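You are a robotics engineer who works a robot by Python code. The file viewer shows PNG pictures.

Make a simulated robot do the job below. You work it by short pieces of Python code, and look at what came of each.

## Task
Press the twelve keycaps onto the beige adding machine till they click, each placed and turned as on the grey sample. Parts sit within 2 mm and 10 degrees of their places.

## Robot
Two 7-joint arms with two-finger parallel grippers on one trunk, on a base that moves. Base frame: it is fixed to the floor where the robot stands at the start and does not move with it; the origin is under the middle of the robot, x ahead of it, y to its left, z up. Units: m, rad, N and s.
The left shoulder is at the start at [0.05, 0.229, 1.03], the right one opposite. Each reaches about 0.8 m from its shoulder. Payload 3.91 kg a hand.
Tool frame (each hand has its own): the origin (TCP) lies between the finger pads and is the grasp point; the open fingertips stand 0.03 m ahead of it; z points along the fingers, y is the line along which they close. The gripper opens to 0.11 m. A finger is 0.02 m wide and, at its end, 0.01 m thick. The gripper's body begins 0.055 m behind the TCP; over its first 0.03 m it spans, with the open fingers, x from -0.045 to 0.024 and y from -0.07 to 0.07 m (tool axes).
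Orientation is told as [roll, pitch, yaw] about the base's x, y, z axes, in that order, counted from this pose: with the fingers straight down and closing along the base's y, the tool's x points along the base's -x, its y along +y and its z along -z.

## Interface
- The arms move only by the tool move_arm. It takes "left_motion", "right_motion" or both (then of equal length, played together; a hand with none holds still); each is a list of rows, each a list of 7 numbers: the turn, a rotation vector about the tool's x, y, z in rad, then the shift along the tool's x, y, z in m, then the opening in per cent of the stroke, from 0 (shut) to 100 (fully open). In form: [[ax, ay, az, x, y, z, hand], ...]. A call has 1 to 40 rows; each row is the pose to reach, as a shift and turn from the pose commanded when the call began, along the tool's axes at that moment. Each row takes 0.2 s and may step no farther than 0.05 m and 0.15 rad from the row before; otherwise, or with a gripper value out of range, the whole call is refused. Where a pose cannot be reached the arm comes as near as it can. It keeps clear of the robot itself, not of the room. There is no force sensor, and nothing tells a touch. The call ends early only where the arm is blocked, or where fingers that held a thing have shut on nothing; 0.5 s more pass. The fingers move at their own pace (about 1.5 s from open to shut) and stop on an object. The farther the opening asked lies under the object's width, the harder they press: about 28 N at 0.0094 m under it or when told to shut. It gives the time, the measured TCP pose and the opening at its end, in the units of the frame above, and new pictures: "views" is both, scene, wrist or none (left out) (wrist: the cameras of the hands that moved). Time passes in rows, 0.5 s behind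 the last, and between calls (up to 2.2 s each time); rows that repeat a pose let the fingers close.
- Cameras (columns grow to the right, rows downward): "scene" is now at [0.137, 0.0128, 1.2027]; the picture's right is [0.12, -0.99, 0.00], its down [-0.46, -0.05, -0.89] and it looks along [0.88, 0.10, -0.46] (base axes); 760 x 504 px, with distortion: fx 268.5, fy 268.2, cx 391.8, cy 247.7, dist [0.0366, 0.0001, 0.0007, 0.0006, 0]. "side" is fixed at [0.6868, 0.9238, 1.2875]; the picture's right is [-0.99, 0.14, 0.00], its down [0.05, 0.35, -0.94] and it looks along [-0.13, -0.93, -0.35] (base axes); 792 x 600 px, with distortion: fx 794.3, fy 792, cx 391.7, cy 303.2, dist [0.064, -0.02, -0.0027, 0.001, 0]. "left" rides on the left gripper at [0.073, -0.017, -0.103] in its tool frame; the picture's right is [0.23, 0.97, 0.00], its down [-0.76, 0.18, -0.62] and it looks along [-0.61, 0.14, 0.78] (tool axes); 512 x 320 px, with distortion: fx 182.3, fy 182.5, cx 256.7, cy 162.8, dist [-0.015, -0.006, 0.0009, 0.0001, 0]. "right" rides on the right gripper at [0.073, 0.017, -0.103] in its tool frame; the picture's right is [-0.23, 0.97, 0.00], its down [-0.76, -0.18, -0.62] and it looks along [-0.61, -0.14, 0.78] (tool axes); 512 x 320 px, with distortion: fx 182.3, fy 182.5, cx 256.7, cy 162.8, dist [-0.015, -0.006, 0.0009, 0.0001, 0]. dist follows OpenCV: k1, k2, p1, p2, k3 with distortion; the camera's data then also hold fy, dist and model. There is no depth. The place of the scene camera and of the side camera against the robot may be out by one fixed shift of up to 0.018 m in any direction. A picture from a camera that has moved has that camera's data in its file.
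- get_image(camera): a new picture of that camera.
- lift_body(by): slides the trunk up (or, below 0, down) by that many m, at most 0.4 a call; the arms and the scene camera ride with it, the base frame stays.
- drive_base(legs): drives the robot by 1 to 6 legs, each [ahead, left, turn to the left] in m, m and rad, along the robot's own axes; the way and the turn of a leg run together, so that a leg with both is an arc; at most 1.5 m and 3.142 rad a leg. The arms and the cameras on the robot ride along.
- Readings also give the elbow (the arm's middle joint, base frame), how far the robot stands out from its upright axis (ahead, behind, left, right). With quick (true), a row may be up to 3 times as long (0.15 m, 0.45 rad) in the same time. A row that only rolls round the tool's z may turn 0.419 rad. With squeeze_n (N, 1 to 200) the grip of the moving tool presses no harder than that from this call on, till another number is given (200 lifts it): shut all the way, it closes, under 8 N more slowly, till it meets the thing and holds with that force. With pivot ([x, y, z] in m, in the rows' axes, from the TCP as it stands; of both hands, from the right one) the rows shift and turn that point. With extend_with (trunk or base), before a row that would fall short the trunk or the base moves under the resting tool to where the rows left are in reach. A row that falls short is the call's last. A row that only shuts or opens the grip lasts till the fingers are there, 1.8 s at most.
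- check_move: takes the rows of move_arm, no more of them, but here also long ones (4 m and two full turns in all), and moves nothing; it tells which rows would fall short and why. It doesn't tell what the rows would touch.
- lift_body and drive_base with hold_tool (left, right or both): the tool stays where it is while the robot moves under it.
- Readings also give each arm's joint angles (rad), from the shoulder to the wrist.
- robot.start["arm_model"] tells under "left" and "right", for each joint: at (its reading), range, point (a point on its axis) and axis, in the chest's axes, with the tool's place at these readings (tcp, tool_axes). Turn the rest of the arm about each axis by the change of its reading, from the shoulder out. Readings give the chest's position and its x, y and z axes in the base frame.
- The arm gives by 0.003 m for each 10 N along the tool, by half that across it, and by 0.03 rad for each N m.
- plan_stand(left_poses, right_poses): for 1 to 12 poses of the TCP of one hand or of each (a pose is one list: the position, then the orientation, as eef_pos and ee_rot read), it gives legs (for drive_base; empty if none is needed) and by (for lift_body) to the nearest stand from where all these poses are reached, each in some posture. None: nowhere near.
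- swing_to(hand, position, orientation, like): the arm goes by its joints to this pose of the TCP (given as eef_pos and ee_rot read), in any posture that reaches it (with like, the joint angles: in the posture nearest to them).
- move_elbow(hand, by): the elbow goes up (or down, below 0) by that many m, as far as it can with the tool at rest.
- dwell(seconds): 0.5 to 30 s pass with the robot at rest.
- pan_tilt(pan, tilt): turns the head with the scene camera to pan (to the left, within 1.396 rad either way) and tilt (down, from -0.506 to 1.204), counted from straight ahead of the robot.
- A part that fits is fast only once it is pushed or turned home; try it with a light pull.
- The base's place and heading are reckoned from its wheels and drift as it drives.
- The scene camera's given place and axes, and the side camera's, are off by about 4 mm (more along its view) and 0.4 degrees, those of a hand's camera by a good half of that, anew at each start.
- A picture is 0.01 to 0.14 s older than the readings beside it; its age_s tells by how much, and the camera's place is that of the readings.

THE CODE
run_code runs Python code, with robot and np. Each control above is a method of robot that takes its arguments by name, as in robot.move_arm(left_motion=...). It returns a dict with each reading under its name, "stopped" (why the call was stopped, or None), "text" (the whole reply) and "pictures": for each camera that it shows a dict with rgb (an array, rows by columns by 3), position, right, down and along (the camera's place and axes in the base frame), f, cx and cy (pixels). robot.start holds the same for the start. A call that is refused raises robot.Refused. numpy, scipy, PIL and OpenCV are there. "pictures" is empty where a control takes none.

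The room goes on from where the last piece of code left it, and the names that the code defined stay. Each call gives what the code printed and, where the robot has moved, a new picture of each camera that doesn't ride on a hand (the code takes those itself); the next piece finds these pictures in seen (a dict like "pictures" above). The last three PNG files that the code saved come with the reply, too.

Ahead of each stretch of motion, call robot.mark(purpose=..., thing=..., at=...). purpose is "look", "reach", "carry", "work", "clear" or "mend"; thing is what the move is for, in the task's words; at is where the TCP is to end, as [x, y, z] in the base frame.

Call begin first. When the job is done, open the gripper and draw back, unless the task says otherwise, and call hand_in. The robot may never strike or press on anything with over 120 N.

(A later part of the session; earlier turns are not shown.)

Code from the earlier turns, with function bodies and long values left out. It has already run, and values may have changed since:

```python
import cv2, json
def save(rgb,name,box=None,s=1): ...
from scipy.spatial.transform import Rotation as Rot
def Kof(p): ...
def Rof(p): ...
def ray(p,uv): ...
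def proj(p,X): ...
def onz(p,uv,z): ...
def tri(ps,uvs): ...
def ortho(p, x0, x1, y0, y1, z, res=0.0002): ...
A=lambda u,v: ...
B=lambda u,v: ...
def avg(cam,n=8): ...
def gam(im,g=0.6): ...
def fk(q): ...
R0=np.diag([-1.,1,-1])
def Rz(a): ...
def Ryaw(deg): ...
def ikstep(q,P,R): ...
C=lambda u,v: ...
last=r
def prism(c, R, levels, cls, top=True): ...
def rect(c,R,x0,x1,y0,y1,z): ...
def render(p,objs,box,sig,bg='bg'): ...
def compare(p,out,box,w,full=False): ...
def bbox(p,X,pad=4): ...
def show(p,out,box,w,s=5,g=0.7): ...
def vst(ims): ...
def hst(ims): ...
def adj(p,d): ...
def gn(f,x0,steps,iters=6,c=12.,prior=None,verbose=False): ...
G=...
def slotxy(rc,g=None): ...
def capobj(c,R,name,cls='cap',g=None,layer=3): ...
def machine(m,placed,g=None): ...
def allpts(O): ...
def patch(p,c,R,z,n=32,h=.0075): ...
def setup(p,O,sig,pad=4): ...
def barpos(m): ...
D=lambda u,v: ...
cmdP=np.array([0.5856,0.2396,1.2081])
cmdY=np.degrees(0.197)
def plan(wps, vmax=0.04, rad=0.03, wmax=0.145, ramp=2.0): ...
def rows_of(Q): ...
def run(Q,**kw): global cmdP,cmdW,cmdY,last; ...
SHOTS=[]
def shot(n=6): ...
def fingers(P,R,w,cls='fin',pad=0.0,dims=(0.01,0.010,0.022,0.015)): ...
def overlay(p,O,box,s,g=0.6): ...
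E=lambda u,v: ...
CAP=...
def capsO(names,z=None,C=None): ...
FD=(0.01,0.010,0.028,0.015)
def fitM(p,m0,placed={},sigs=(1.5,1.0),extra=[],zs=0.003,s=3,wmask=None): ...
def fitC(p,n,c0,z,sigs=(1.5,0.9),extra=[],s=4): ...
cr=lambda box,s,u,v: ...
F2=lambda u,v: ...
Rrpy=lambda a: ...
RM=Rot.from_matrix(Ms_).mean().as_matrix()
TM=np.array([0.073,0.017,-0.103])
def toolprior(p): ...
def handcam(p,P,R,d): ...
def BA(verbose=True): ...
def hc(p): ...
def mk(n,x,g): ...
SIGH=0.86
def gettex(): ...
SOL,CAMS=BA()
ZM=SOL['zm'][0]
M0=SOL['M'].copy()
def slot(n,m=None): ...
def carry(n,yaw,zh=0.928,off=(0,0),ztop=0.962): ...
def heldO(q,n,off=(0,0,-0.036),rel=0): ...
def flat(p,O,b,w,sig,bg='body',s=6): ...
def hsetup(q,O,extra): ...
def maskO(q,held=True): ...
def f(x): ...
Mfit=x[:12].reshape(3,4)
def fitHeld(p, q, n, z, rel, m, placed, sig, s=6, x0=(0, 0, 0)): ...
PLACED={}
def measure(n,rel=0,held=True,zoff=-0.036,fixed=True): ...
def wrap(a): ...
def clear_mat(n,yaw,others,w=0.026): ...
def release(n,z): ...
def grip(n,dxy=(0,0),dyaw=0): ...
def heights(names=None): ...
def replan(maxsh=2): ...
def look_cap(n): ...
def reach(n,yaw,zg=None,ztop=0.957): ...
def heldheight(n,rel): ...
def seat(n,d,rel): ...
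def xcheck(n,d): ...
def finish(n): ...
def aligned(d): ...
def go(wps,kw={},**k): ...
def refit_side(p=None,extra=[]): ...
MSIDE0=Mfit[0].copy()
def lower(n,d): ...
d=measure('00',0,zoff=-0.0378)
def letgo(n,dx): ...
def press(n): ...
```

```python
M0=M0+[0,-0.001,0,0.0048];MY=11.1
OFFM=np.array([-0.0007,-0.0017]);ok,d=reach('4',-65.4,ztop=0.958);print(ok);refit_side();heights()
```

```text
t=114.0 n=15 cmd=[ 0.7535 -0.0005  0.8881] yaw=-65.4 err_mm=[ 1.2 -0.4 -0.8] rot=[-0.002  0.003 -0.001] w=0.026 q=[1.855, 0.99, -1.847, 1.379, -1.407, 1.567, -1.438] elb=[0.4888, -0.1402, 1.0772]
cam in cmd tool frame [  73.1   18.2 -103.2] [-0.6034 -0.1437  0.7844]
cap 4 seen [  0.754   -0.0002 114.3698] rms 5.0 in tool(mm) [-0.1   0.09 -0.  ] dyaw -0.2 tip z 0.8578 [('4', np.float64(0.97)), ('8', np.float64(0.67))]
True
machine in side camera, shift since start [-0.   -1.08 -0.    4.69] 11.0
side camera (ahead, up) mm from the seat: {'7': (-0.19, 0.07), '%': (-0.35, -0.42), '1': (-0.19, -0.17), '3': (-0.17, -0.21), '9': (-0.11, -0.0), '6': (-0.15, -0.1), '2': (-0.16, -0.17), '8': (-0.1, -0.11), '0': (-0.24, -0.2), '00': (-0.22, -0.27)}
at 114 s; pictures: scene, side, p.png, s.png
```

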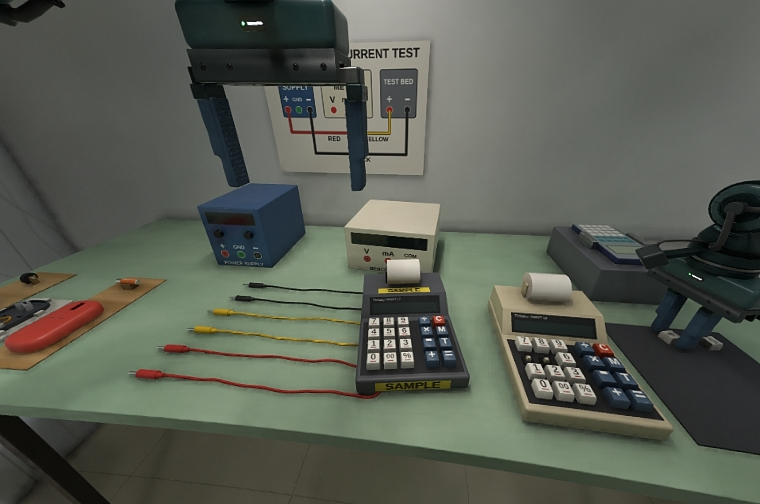

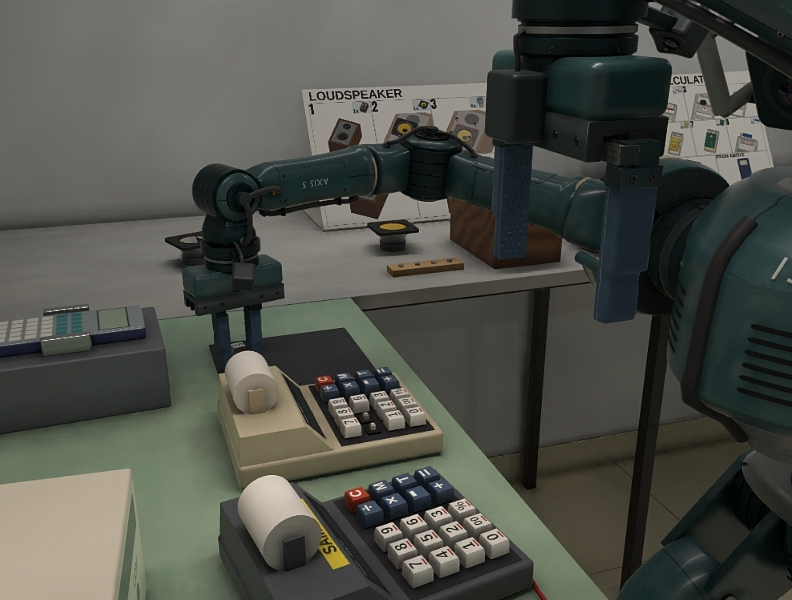

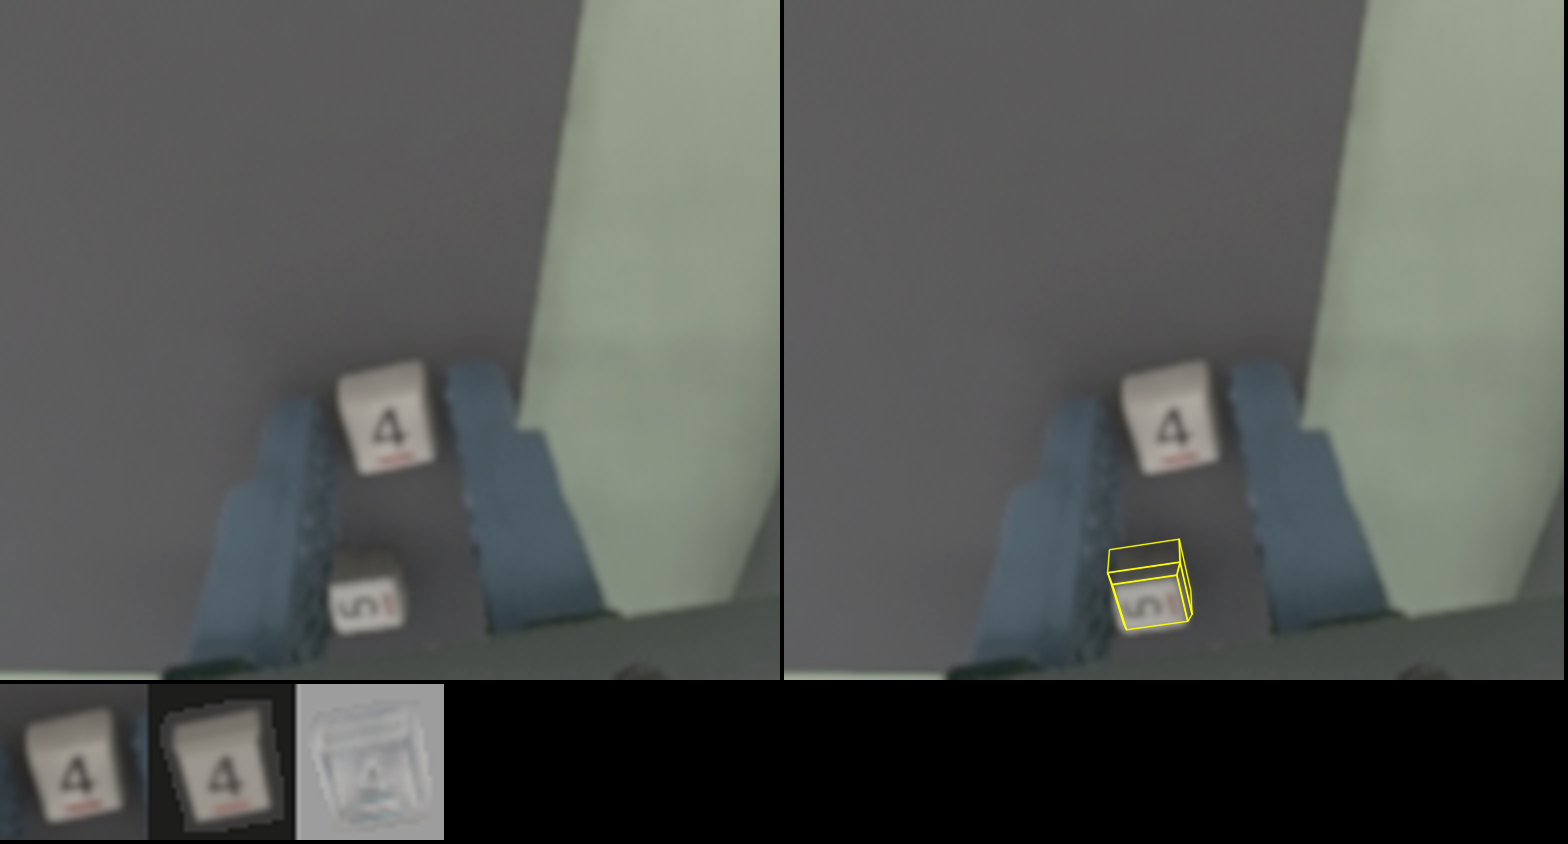

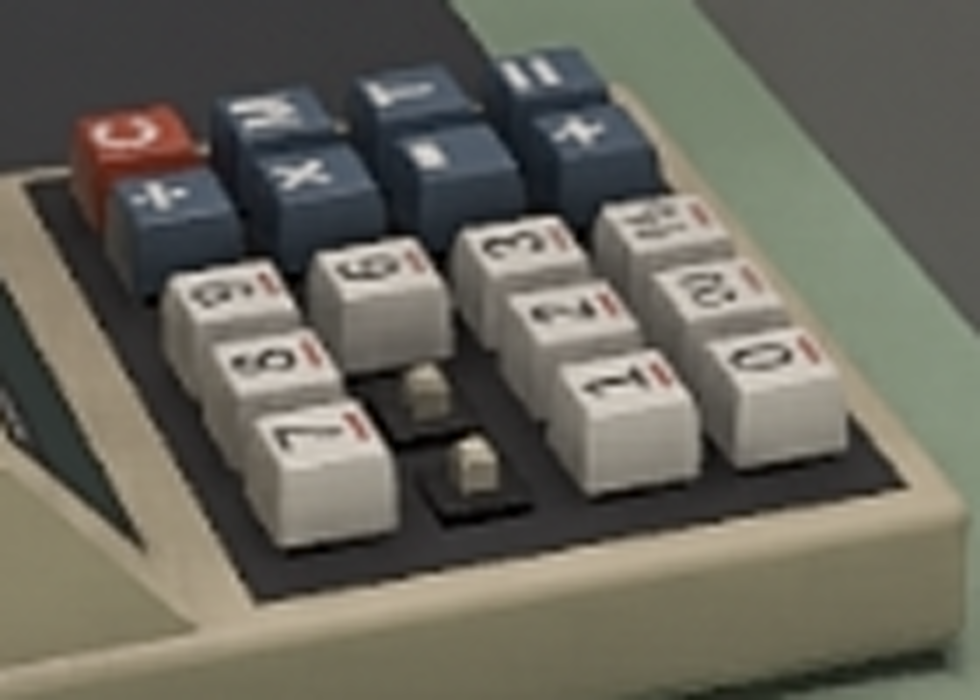

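```python
q=hc(SHOTS[-1]);print('5 by hand cam',fitC(q,'5',CAP['5'],ZM,(1.3,SIGH),extra=fingers(q['P'],q['R'],q['w'],'mask',0.0,FD))[:2])
def seat(n,d,rel):
    f=np.array([np.cos(np.radians(cmdY)),np.sin(np.radians(cmdY))]);assert np.linalg.norm(d[:2])<0.003
    x,y=cmdP[:2]-d[:2]+0.0001*f;Y=np.radians(cmdY);z0=cmdP[2];free=SHOTS[-1]['tip'][2]-cmdP[2]
    robot.mark(purpose='work',thing='keycap '+n,at=[float(x),float(y),0.916])
    run(np.array([[x,y,z,Y,0] for z in (z0-0.0012,0.925,0.9225,0.9198,0.917,0.9142,0.912,0.9115,0.9148,0.0107-free)]))
    measure(n,rel);t=SHOTS[-1]['tip'][2];lag=free-(t-cmdP[2]);ok=lag>0.0009 and t<0.0101
    print('HOLDS' if ok else 'CHECK','tip',round(t*1000,2),'held back by',round(lag*1000,2));return ok
grip('4');carry('4',-168.9,0.9283,(-0.0016,-0.0004),ztop=0.959);d=measure('4',180)
if aligned(d): seat('4',d,180)
print('5 by scene cam',fitC(SHOTS[-1]['scene'],'5',CAP['5'],ZM,(1.3,.5))[:2])
```

```text
5 by hand cam (array([   0.7585,   -0.049 , -157.8574]), 2.9986492363548147)
t=114.6 n=1 cmd=[ 0.7535 -0.0005  0.8881] yaw=-65.4 err_mm=[ 1.2 -0.4 -0.9] rot=[-0.001  0.004  0.002] w=0.0175 q=[1.855, 0.99, -1.847, 1.379, -1.407, 1.567, -1.438] elb=[0.488, -0.1453, 1.0755]
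t=118.1 n=16 cmd=[0.6117 0.2237 0.9283] yaw=-168.9 err_mm=[-1.3  0.6  0. ] rot=[-0.003 -0.002 -0.   ] w=0.0175 q=[2.063, 0.658, -1.892, 1.881, -1.203, 1.45, 1.141] elb=[0.5253, -0.0622, 1.1486]
cam in cmd tool frame [  73.3   15.4 -102.8] [-0.6076 -0.1431  0.7812]
M-M0 [-1.44 -0.48  0.82  0.76] rms 5.9 tip-stem [-0.75  0.97 20.44] z vs cmd -0.83
in hand [-0.21  0.01  0.22] rms 5.6 cap-stem [-0.56  1.02 14.44] hand dyaw -0.08
t=120.3 n=10 cmd=[0.6122 0.2226 0.9186] yaw=-168.9 err_mm=[-0.5  1.7 -3.4] rot=[-0.007 -0.001  0.003] w=0.0175 q=[2.042, 0.667, -1.901, 1.894, -1.225, 1.429, 1.143] elb=[0.5242, -0.0651, 1.1419]
cam in cmd tool frame [ 72.1  15.3 -98.5] [-0.6094 -0.1461  0.7793]
M-M0 [-1.38  0.06  0.59  0.78] rms 6.0 tip-stem [-0.55 -0.1   8.43] z vs cmd -3.1
in hand [-0.04 -0.05  0.6 ] rms 4.3 cap-stem [-0.54 -0.    2.43] hand dyaw 0.04
HOLDS tip 8.43 held back by 2.27
5 by scene cam (array([   0.758 ,   -0.0478, -157.1826]), 6.8899175472090315)
at 120 s; pictures: scene, side, m1.png, m2.png
```

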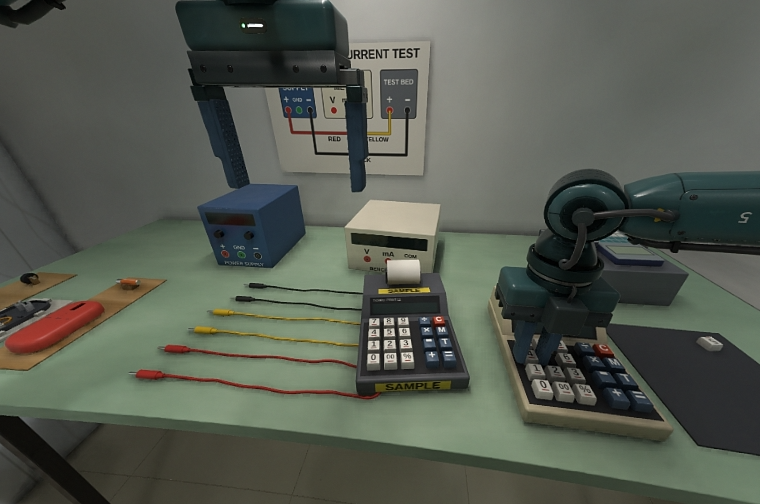

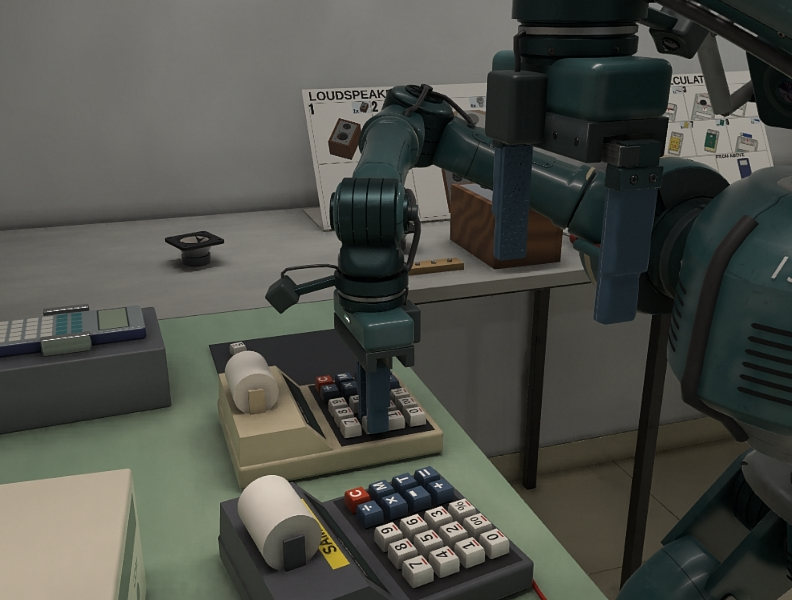

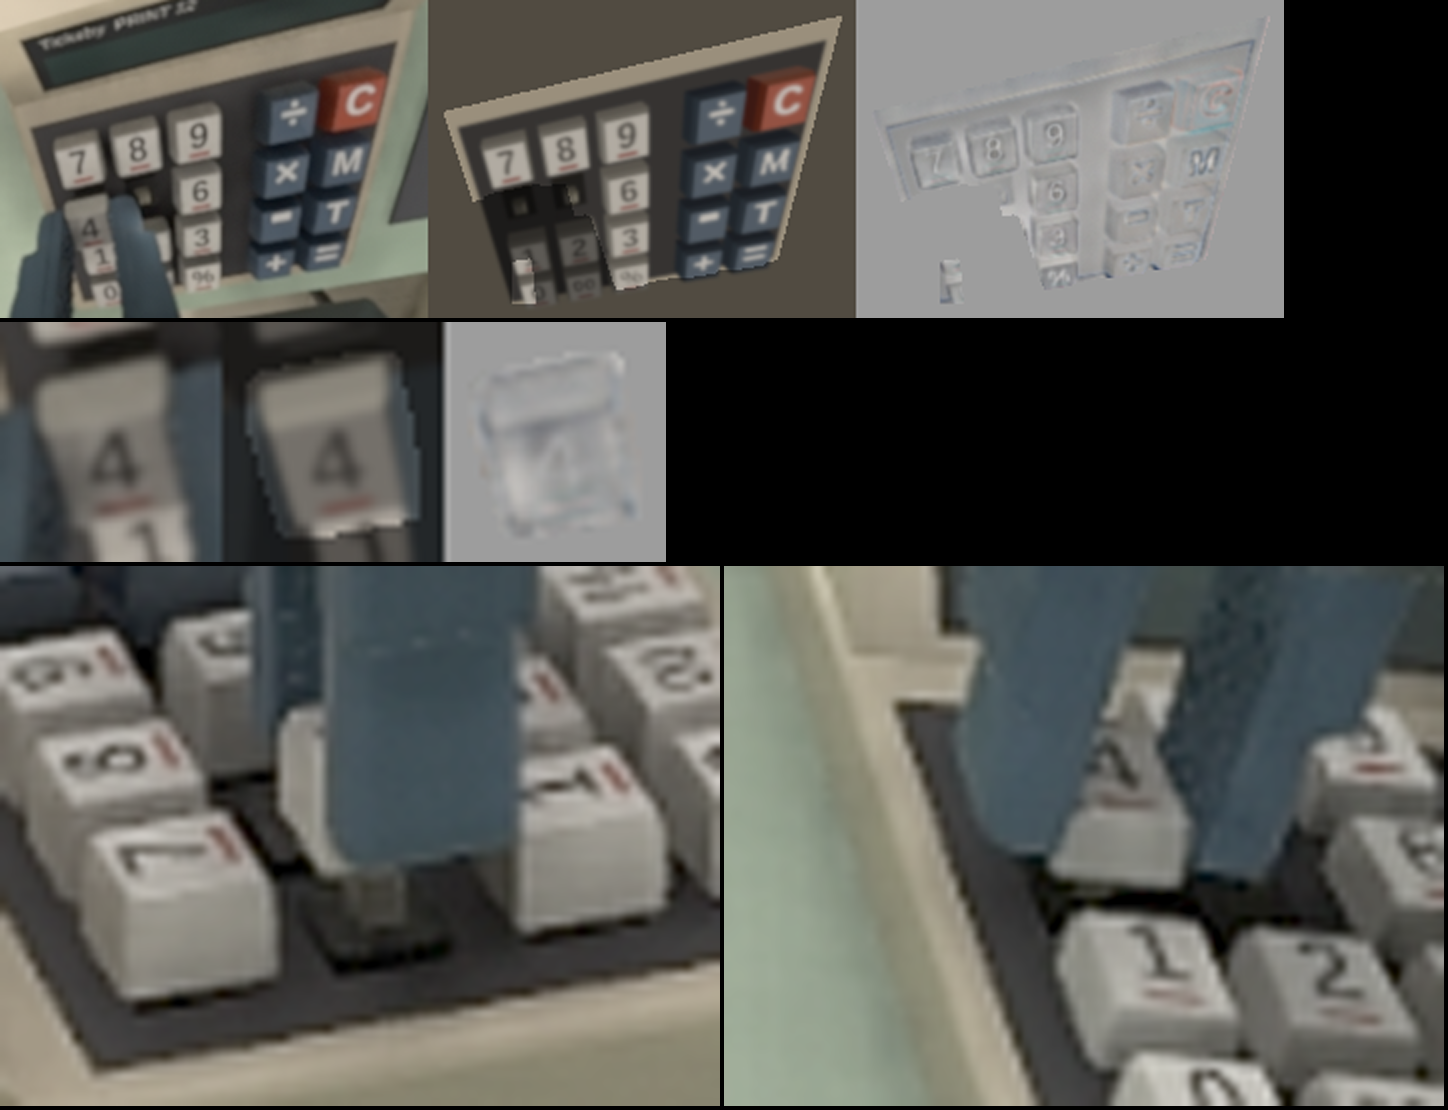

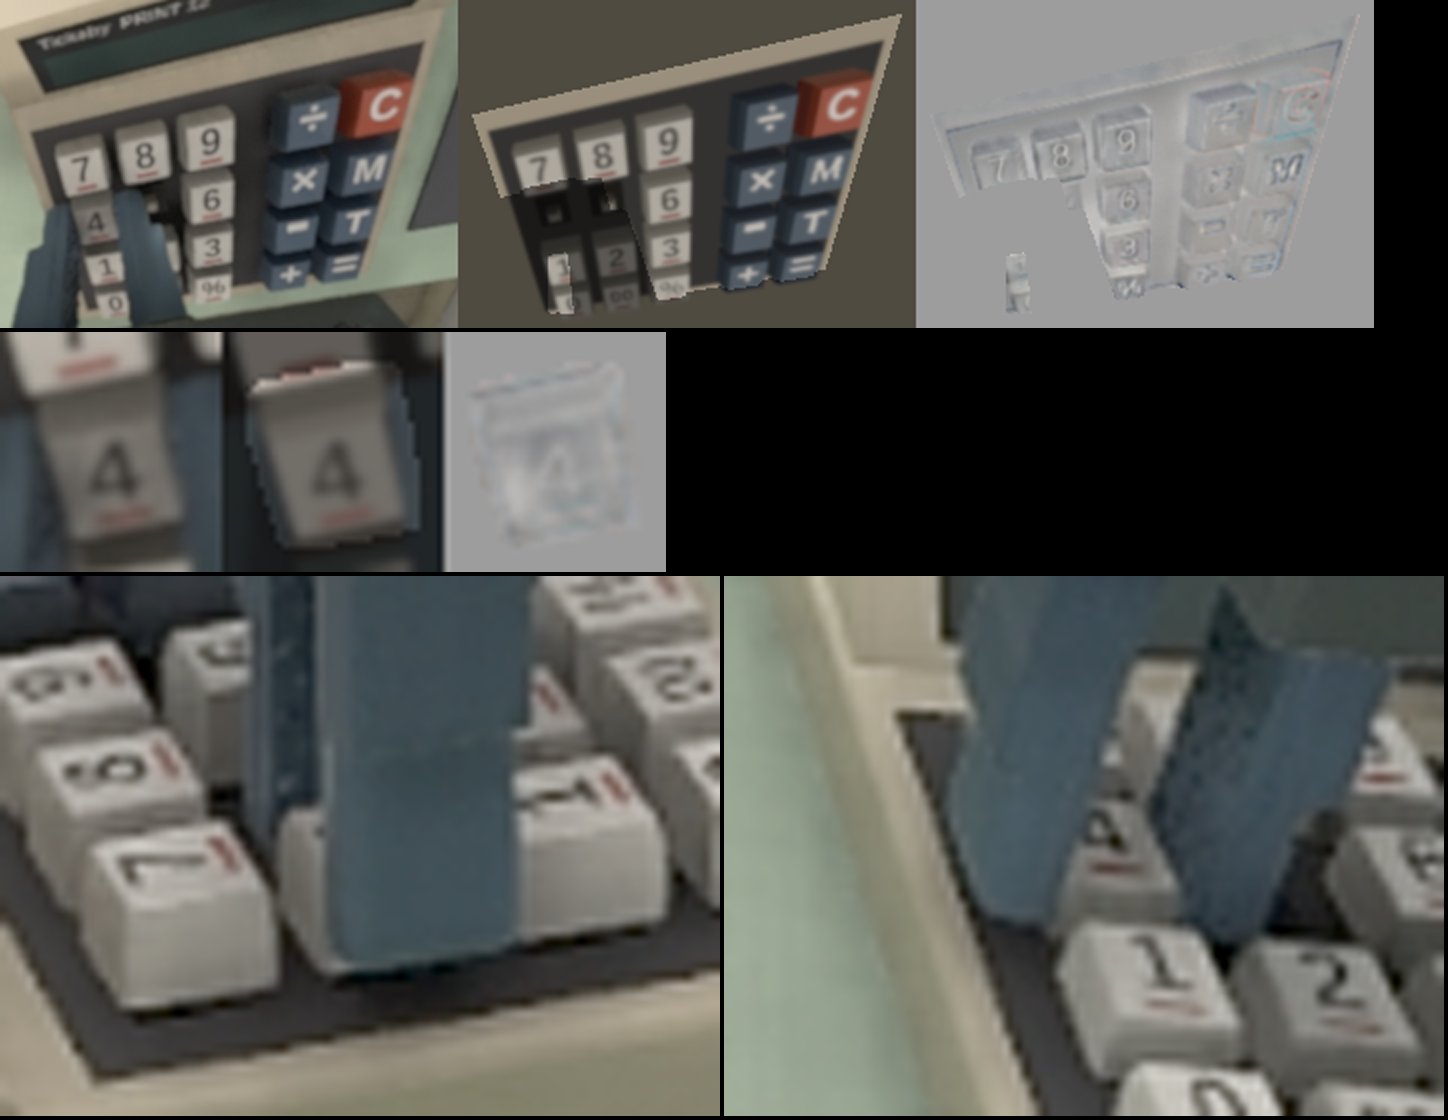

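```python
finish('4');OFFM=np.array([-0.0012,-0.0009]);ok,d=reach('5',-157.4,zg=0.8903,ztop=0.959);print(ok);refit_side();heights()
if ok:
    grip('5');carry('5',11.1,0.9305,(0.0,-0.0010),ztop=0.959);d=measure('5',0,zoff=-0.0378);xcheck('5',d)
```

```text
t=121.1 n=2 cmd=[0.6122 0.2226 0.9163] yaw=-168.9 err_mm=[-0.6  0.6  1.1] rot=[-0.001 -0.001  0.003] w=0.0211 q=[2.044, 0.663, -1.901, 1.892, -1.227, 1.435, 1.145] elb=[0.5225, -0.0613, 1.1398]
t=124.2 n=14 cmd=[ 0.7576 -0.0485  0.8903] yaw=-157.4 err_mm=[-0.6  0.6  0. ] rot=[-0.001 -0.002 -0.001] w=0.0263 q=[1.962, 1.031, -2.005, 1.311, -1.356, 1.534, 0.033] elb=[0.478, -0.1527, 1.0863]
cam in cmd tool frame [  73.2   16.5 -102.5] [-0.6089 -0.1421  0.7804]
cap 5 seen [   0.7572   -0.0476 -158.718 ] rms 5.4 in tool(mm) [-0.23 -0.49 -0.  ] dyaw -1.3 tip z 0.8602 [('5', np.float64(0.97)), ('6', np.float64(0.87))]
True
machine in side camera, shift since start [-0.08 -1.92 -0.    8.1 ] 10.9
side camera (ahead, up) mm from the seat: {'7': (-0.2, -0.05), '%': (-0.36, -0.36), '1': (-0.28, -0.2), '3': (-0.19, -0.22), '9': (-0.07, 0.04), '6': (-0.16, -0.08), '2': (-0.19, -0.18), '8': (-0.12, -0.09), '0': (-0.23, -0.23), '00': (-0.19, -0.12), '4': (-0.21, -0.18)}
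t=125.7 n=1 cmd=[ 0.7576 -0.0485  0.8903] yaw=-157.4 err_mm=[-0.8  2.6  4.5] rot=[-0.001  0.    -0.001] w=0.0 q=[1.969, 1.031, -2.002, 1.311, -1.356, 1.543, 0.035] elb=[0.4771, -0.155, 1.0883]
STOPPED clock: 125.7
left_eef_pos: [0.5297, 0.4914, 1.1537]
left_ee_rot: [0.001, -0.001, 0.195]
left_gripper_width: 0.1103
left_joint angles: [2.26, 0.536, -1.491, 1.491, -0.965, 2.012, -2.021]
left_elbow: [0.357, 0.6923, 1.2059]
right_eef_pos: [0.7568, -0.0459, 0.8948]
right_ee_rot: [-0.001, 0.0, -2.748]
right_gripper_width: 0.0
right_joint angles: [1.969, 1.031, -2.002, 1.311, -1.356, 1.543, 0.035]
right_elbow: [0.4771, -0.155, 1.0883]
right joints allow a turn about the tool's z of: [2.967, -2.967]
trunk travel left (down, up): [-0.249, 0.254]
robot x, y, heading: [0.1719, 0.2796, 0.196]
stands out: [0.612, 0.295, 0.435, 0.55]
chest position: [0.1711, 0.2792, 1.0304]
chest axes: [[0.9808, 0.1953, 0.0003], [-0.1953, 0.9808, -0.0001], [-0.0003, 0.0001, 1.0]]
head pan, tilt: [0.119, 0.482]
stopped in row 1 (right hand): the held thing left the tool; the commanded pose is now the measured one
Traceback (most recent call last):
  File "code54", line 4, in <module>
    grip('5');carry('5',11.1,0.9305,(0.0,-0.0010),ztop=0.959);d=measure('5',0,zoff=-0.0378);xcheck('5',d)
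    ~~~~^^^^^
  File "code27", line 19, in grip
    r=run(np.array(([a+[0.026]] if np.any(dxy) or dyaw else [])+[a+[0.0]]));assert 0.0155<r['right_gripper_width']<0.0185
  File "code10", line 29, in run
    if r['stopped']: print('STOPPED',r['text']);raise RuntimeError('stopped')
                                                ^^^^^^^^^^^^^^^^^^^^^^^^^^^^^
RuntimeError: stopped
at 126 s; pictures: scene, side, p.png, s.png
```

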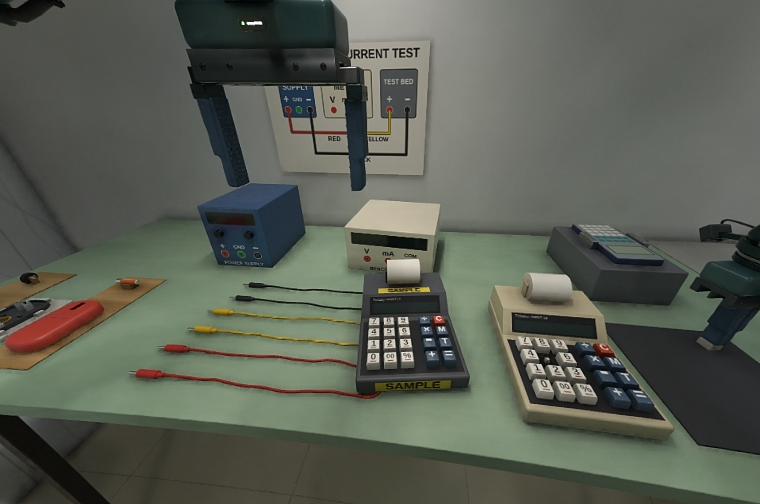

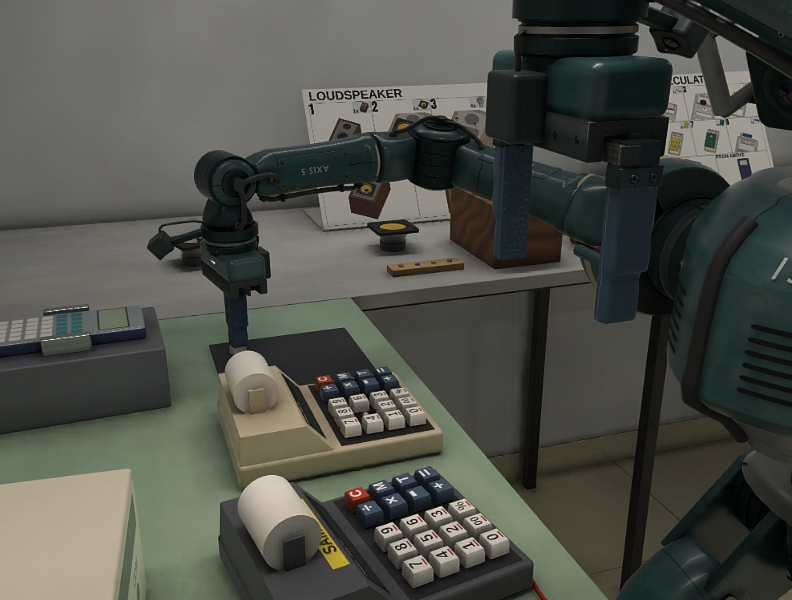

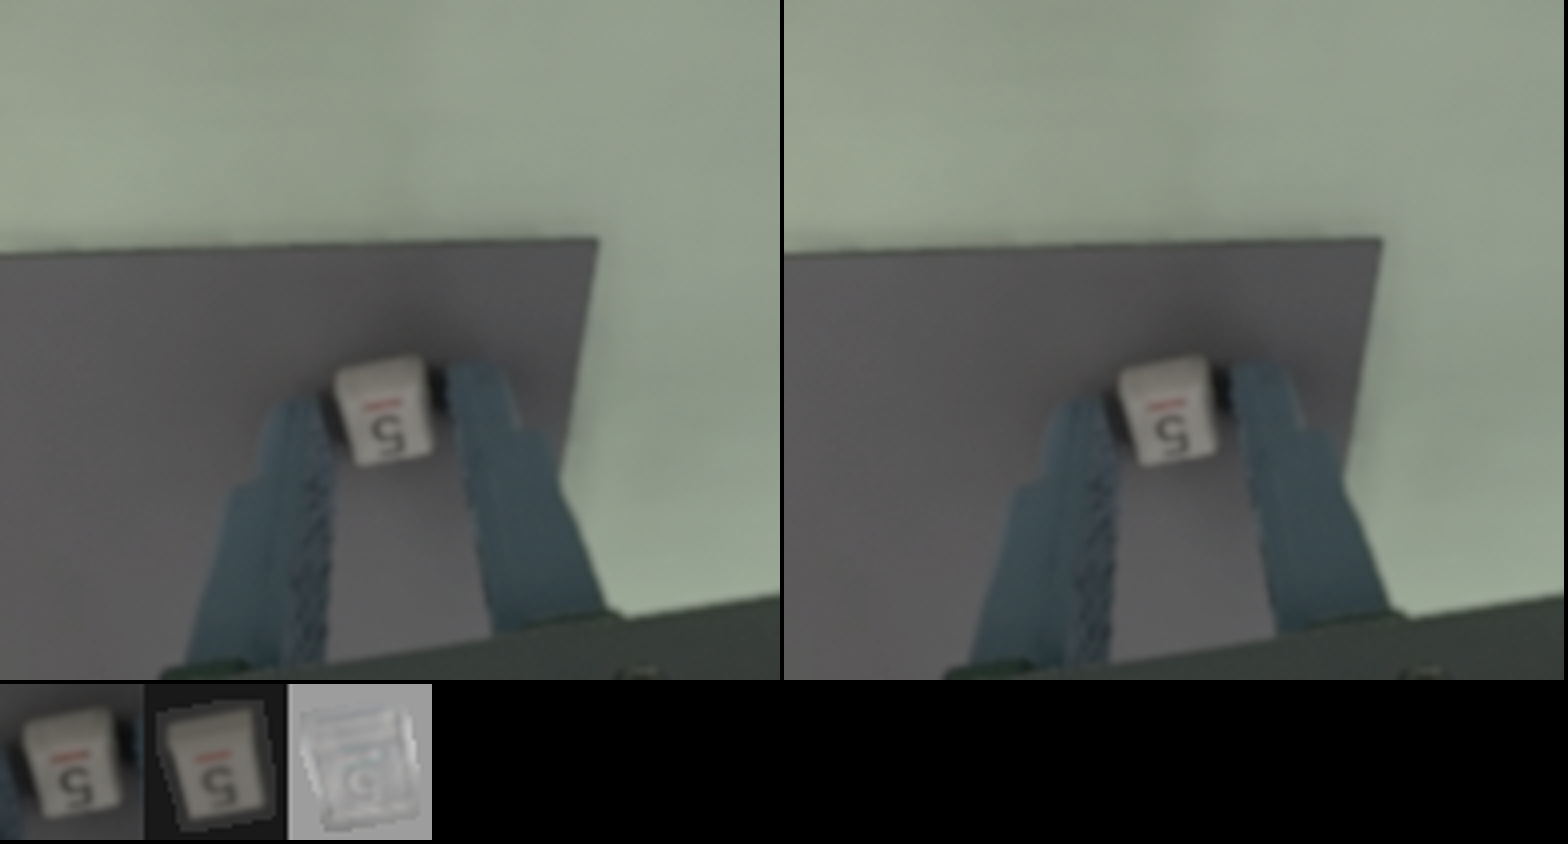

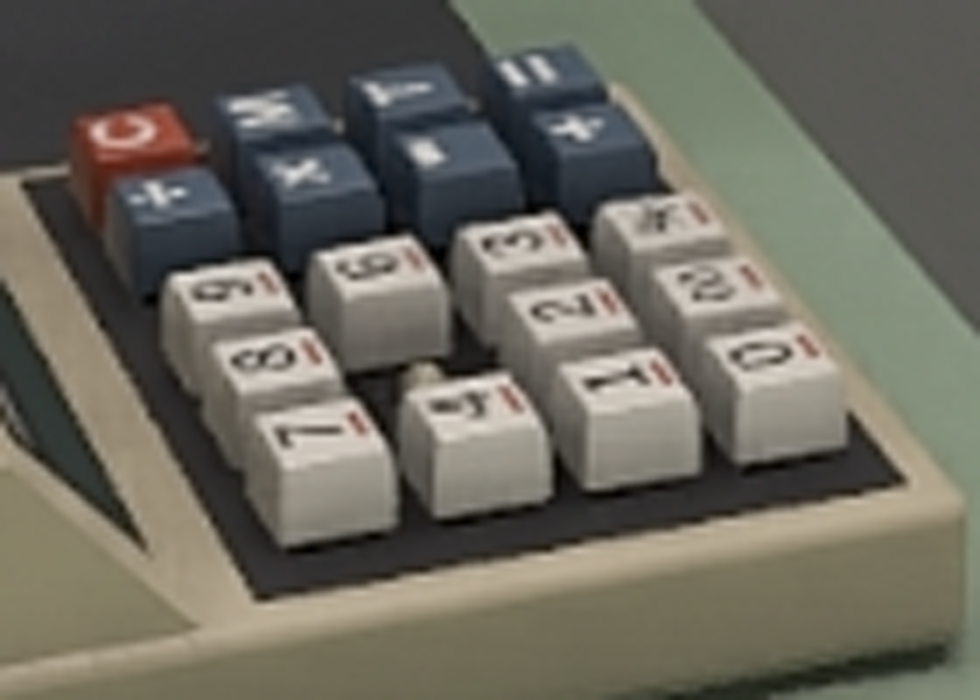

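```python
p=robot.get_image(camera='right')['pictures']['right'];Rc=Rot.from_matrix([Rof(p).T@RM,Rrpy(last['right_ee_rot'])]).mean().as_matrix()
Pc=p['position']-Rc@TM;print(Pc,last['right_eef_pos'],Rot.from_matrix(Rc@R0).as_euler('xyz'))
cmdP=(Pc+np.array(last['right_eef_pos']))/2-[-0.0002,0.0011,-0.0002];cmdY=float(np.degrees(Rot.from_matrix(Rc@R0).as_euler('xyz')[2]));cmdW=0;ZTOUCH=cmdP[2];print(cmdP,cmdY)
M0=M0+[0,-0.0008,0,0.0034];MY=11.3
robot.mark(purpose='mend',thing='keycap 5',at=[float(cmdP[0]),float(cmdP[1]),float(ZTOUCH+0.004)])
a=[cmdP[0],cmdP[1]];Y=np.radians(cmdY)
run(np.array([a+[ZTOUCH+0.003,Y,0],a+[ZTOUCH+0.004,Y,0],a+[ZTOUCH+0.004,Y,0.026]]))
ok,d=look_cap('5');print(ok,d)
```

```text
[ 0.7563 -0.0474  0.8946] [0.7568, -0.0459, 0.8948] [-0.0009 -0.0001 -2.7482]
[ 0.7568 -0.0477  0.8949] -157.45975245283213
t=126.8 n=3 cmd=[ 0.7568 -0.0477  0.8989] yaw=-157.5 err_mm=[-0.2  0.5 -2.1] rot=[-0.001 -0.004  0.   ] w=0.0258 q=[1.972, 1.026, -1.998, 1.304, -1.353, 1.552, 0.033] elb=[0.4777, -0.1532, 1.0915]
cam in cmd tool frame [ 74.5  17.4 -99.8] [-0.6096 -0.1397  0.7803]
cap 5 seen [   0.7568   -0.0482 -157.9053] rms 4.3 in tool(mm) [ 0.41  0.52 -0.  ] dyaw -0.4 tip z 0.8672 [('5', np.float64(0.97)), ('6', np.float64(0.9))]
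True [-0.0002 -0.0006  0.    ]
at 127 s; pictures: scene, side, p.png
```

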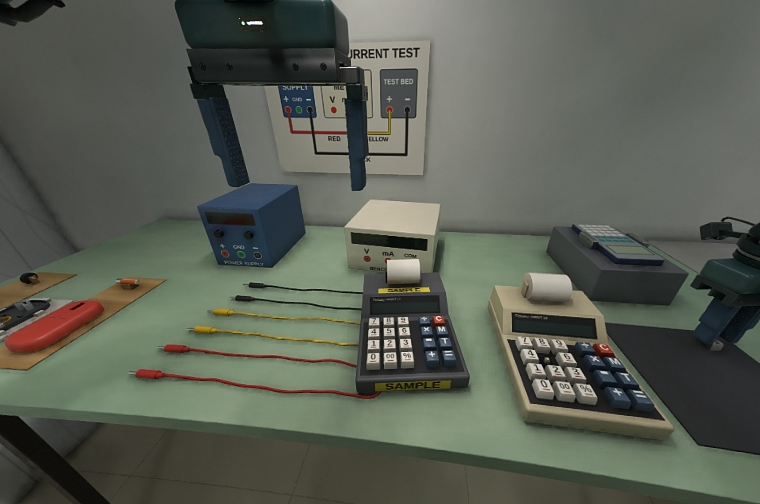

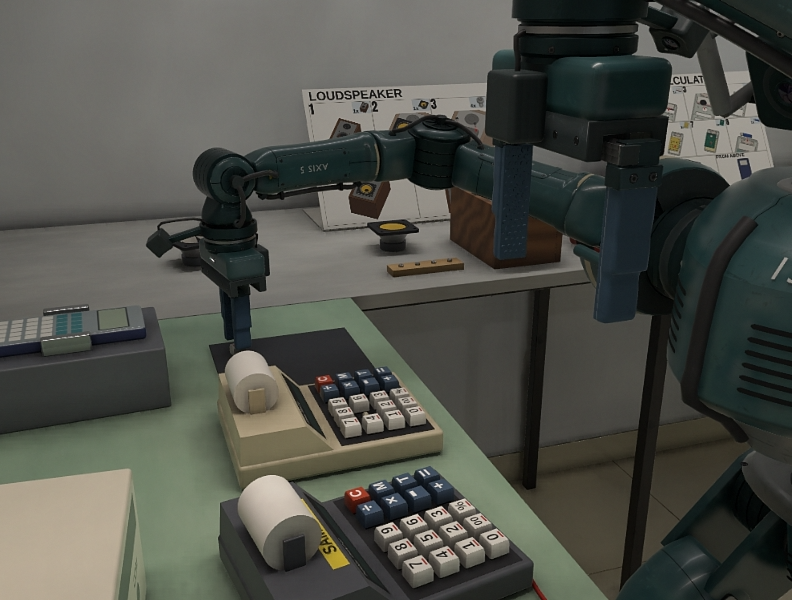

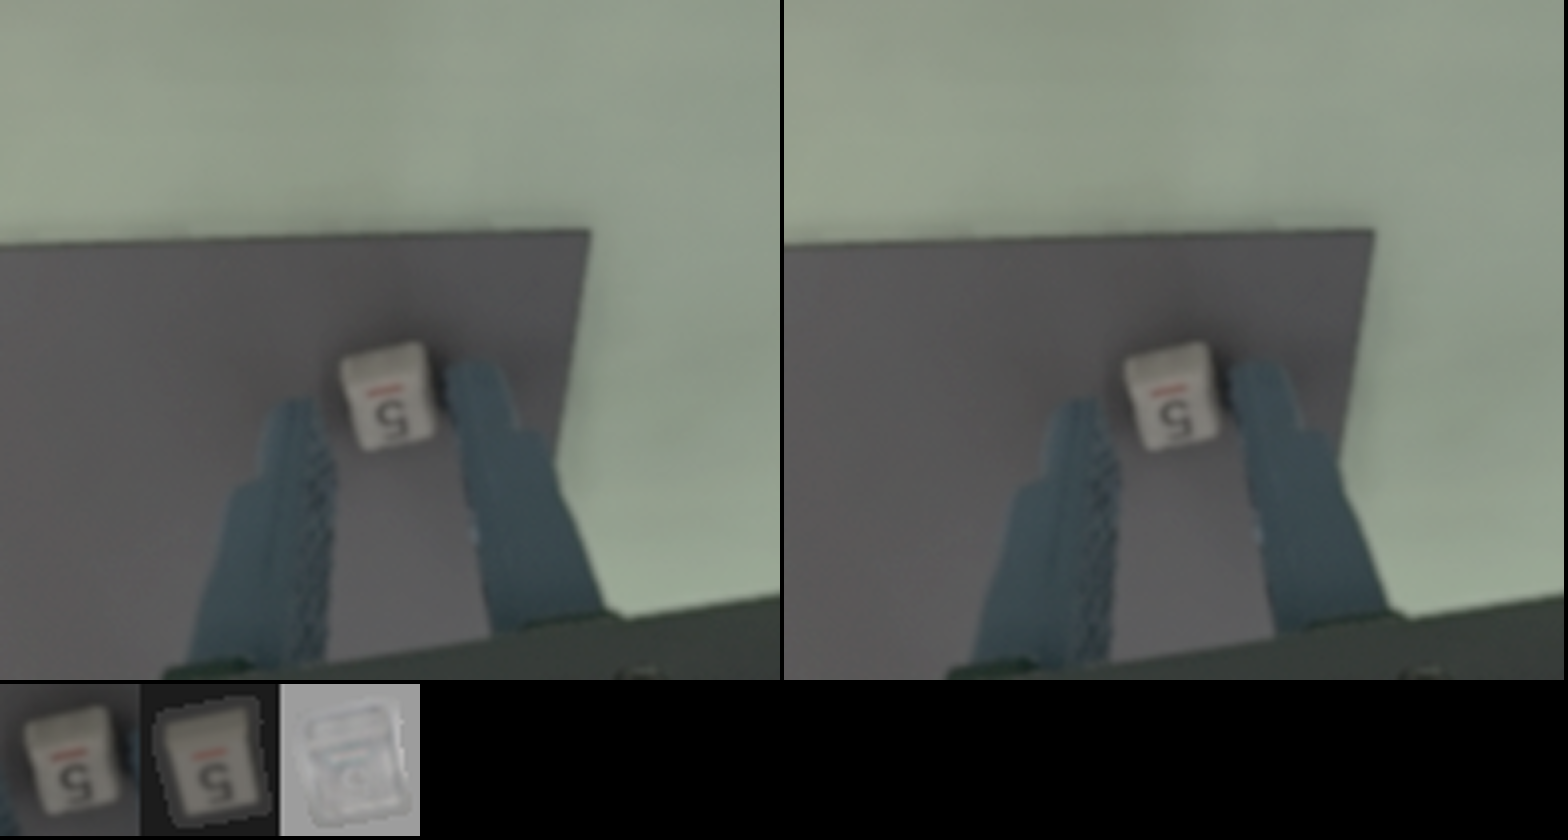

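```python
cmdP=cmdP+[0,0,-0.0023];x,y=cmdP[:2]+d[:2];Y=np.radians(cmdY);z0=cmdP[2]
robot.mark(purpose='mend',thing='keycap 5',at=[float(x),float(y),0.8893])
run(np.array([[x,y,z0+(0.8893-z0)*s,Y,0.026] for s in (0.3,0.75,1)]))
ok,d=look_cap('5');print(ok,d)
def subedge(p,A,Bp,z,n=25):
    out=[]
    for s in np.linspace(0,1,n):
        X=np.r_[A+(Bp-A)*s,z];u=proj(p,[X,X+np.r_[(Bp-A)*.01,0]]);t=(u[1]-u[0]);t/=np.linalg.norm(t);nn=np.array([-t[1],t[0]]);k=np.linspace(-5,5,41)
        uv=(u[0]+k[:,None]*nn).astype(np.float32);g=cv2.remap(p['rgbf'][...,1],uv[:,:1],uv[:,1:],cv2.INTER_CUBIC).ravel();dg=np.abs(np.gradient(g))**2
        out.append(u[0]+nn*(dg*k).sum()/dg.sum())
    return onz(p,out,z)
fr,nr,fl=SOL['mfr'],SOL['mnr'],SOL['mfl'];e1=(nr-fr)/np.linalg.norm(nr-fr);e2=(fl-fr)/np.linalg.norm(fl-fr)
for p in SHOTS[-3:]:
    q=hc(p);c=fitC(q,'5',CAP['5'],ZM,(1.3,SIGH),extra=fingers(q['P'],q['R'],p['w'],'mask',0.0,FD))[0]
    a=subedge(q,fr+e1*.006,fr+e1*.035,ZM);print(q['P'][2].round(4),p['eef'][2],'cap to mat edge',(((c[:2]-a[:,:2])@e2).mean()*1000).round(2))
```

```text
t=127.9 n=3 cmd=[ 0.7566 -0.0484  0.8893] yaw=-157.5 err_mm=[-0.8 -0.   1.7] rot=[-0.001 -0.002  0.   ] w=0.0258 q=[1.96, 1.031, -2.0, 1.309, -1.358, 1.538, 0.033] elb=[0.4756, -0.1555, 1.0863]
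cam in cmd tool frame [  73.7   16.3 -103.6] [-0.6099 -0.1422  0.7796]
cap 5 seen [   0.7565   -0.0478 -157.7461] rms 5.3 in tool(mm) [-0.35 -0.21  0.  ] dyaw -0.3 tip z 0.8602 [('5', np.float64(0.97)), ('6', np.float64(0.88))]
True [0.0002 0.0003 0.    ]
0.8902 0.8903 cap to mat edge 41.46
0.8972 0.8968 cap to mat edge 40.77
0.8901 0.891 cap to mat edge 40.88
at 128 s; pictures: scene, side, p.png
```

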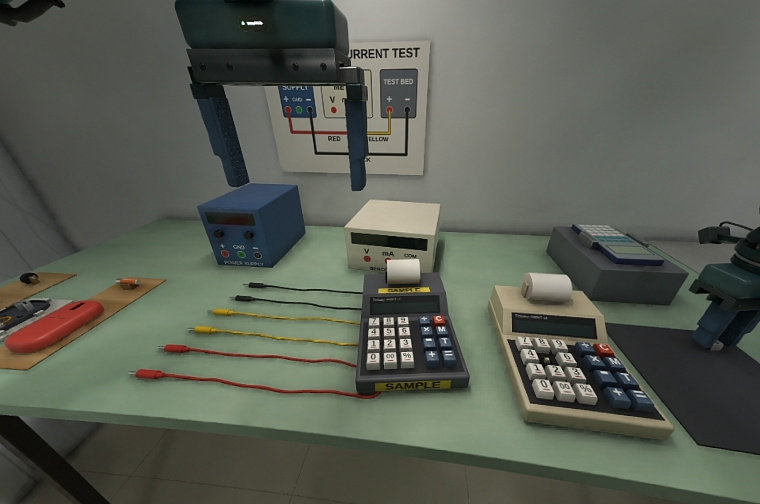

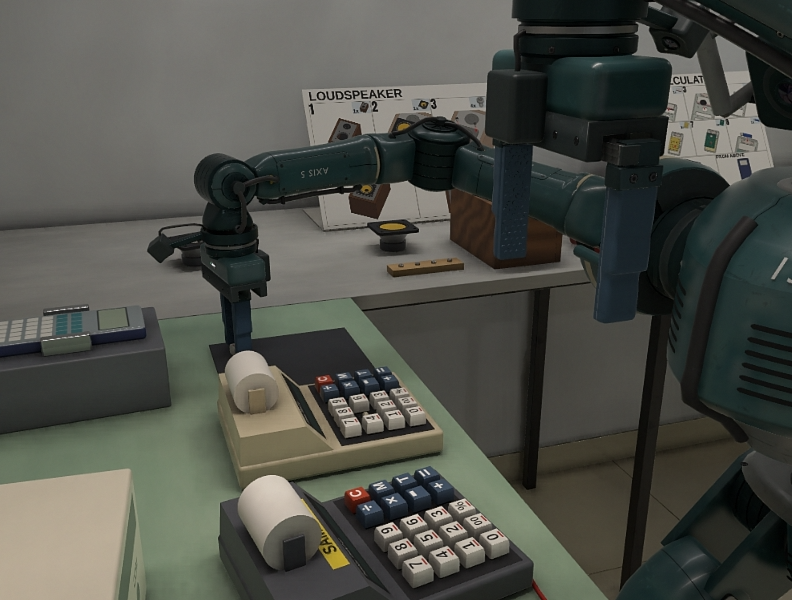

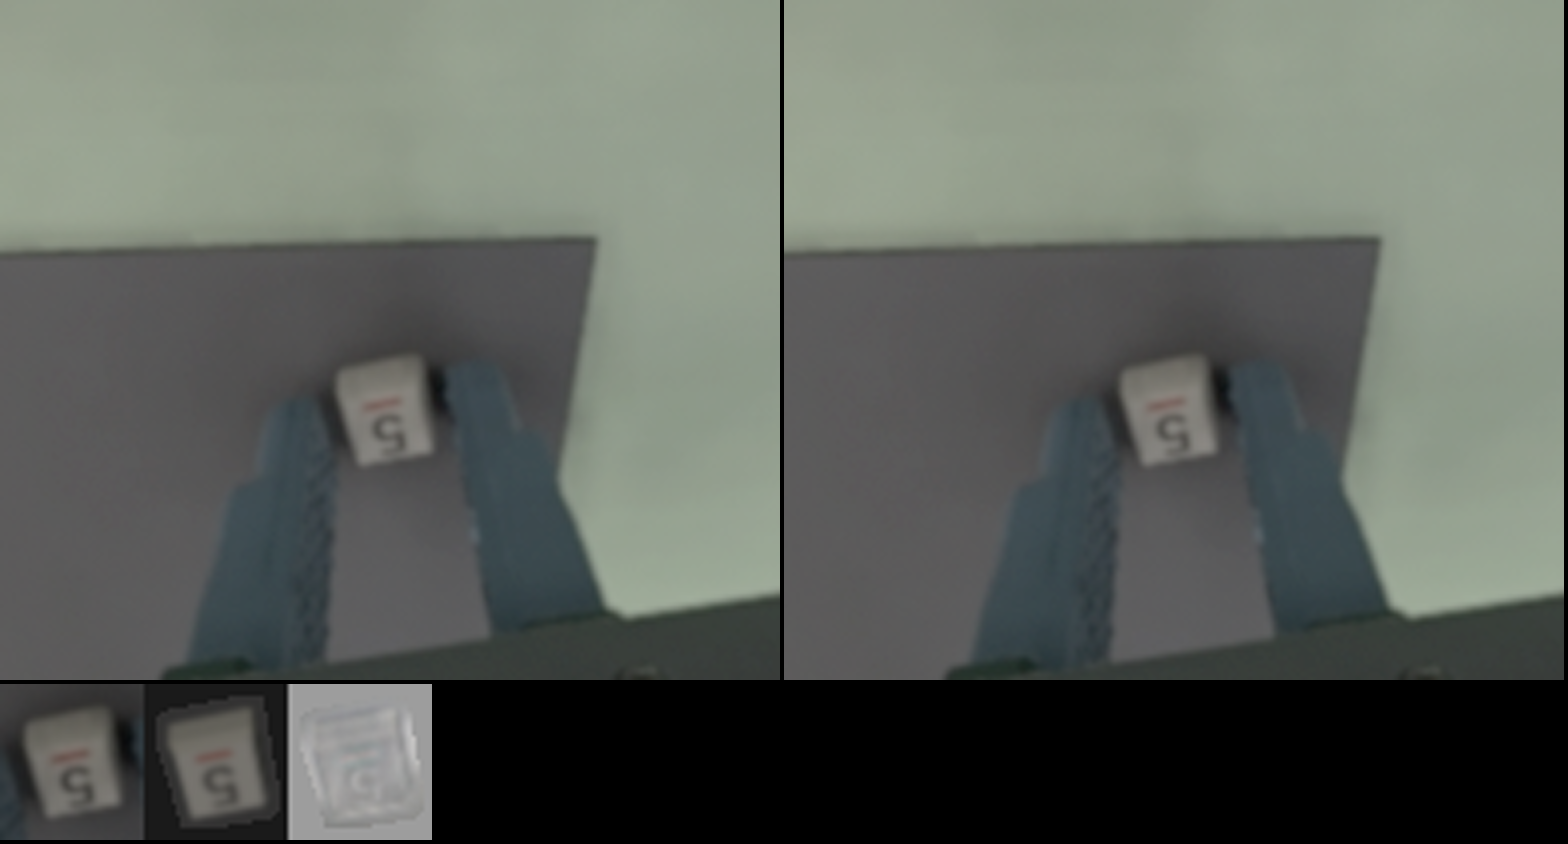

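```python
cmdP=cmdP+[-0.0002,-0.0005,0.001];a=[cmdP[0],cmdP[1],0.8890,np.radians(cmdY)]
robot.mark(purpose='mend',thing='keycap 5',at=[float(a[0]),float(a[1]),0.889])
run(np.array([a+[0.026],a+[0.026],a+[0]]),squeeze_n=15)
ok,d=look_cap('5')
```

```text
t=128.9 n=3 cmd=[ 0.7564 -0.0489  0.889 ] yaw=-157.5 err_mm=[ 0.4  0.2 -0.2] rot=[-0.001 -0.002  0.   ] w=0.0174 q=[1.958, 1.031, -2.0, 1.309, -1.358, 1.534, 0.035] elb=[0.4793, -0.1562, 1.0884]
cam in cmd tool frame [  74.3   17.3 -102.1] [-0.6089 -0.1417  0.7805]
cap 5 seen [   0.7569   -0.0488 -156.7412] rms 3.3 in tool(mm) [-0.08  0.1   0.  ] dyaw 0.7 tip z 0.8587 [('5', np.float64(0.95)), ('6', np.float64(0.87))]
at 129 s; pictures: scene, side, p.png
```

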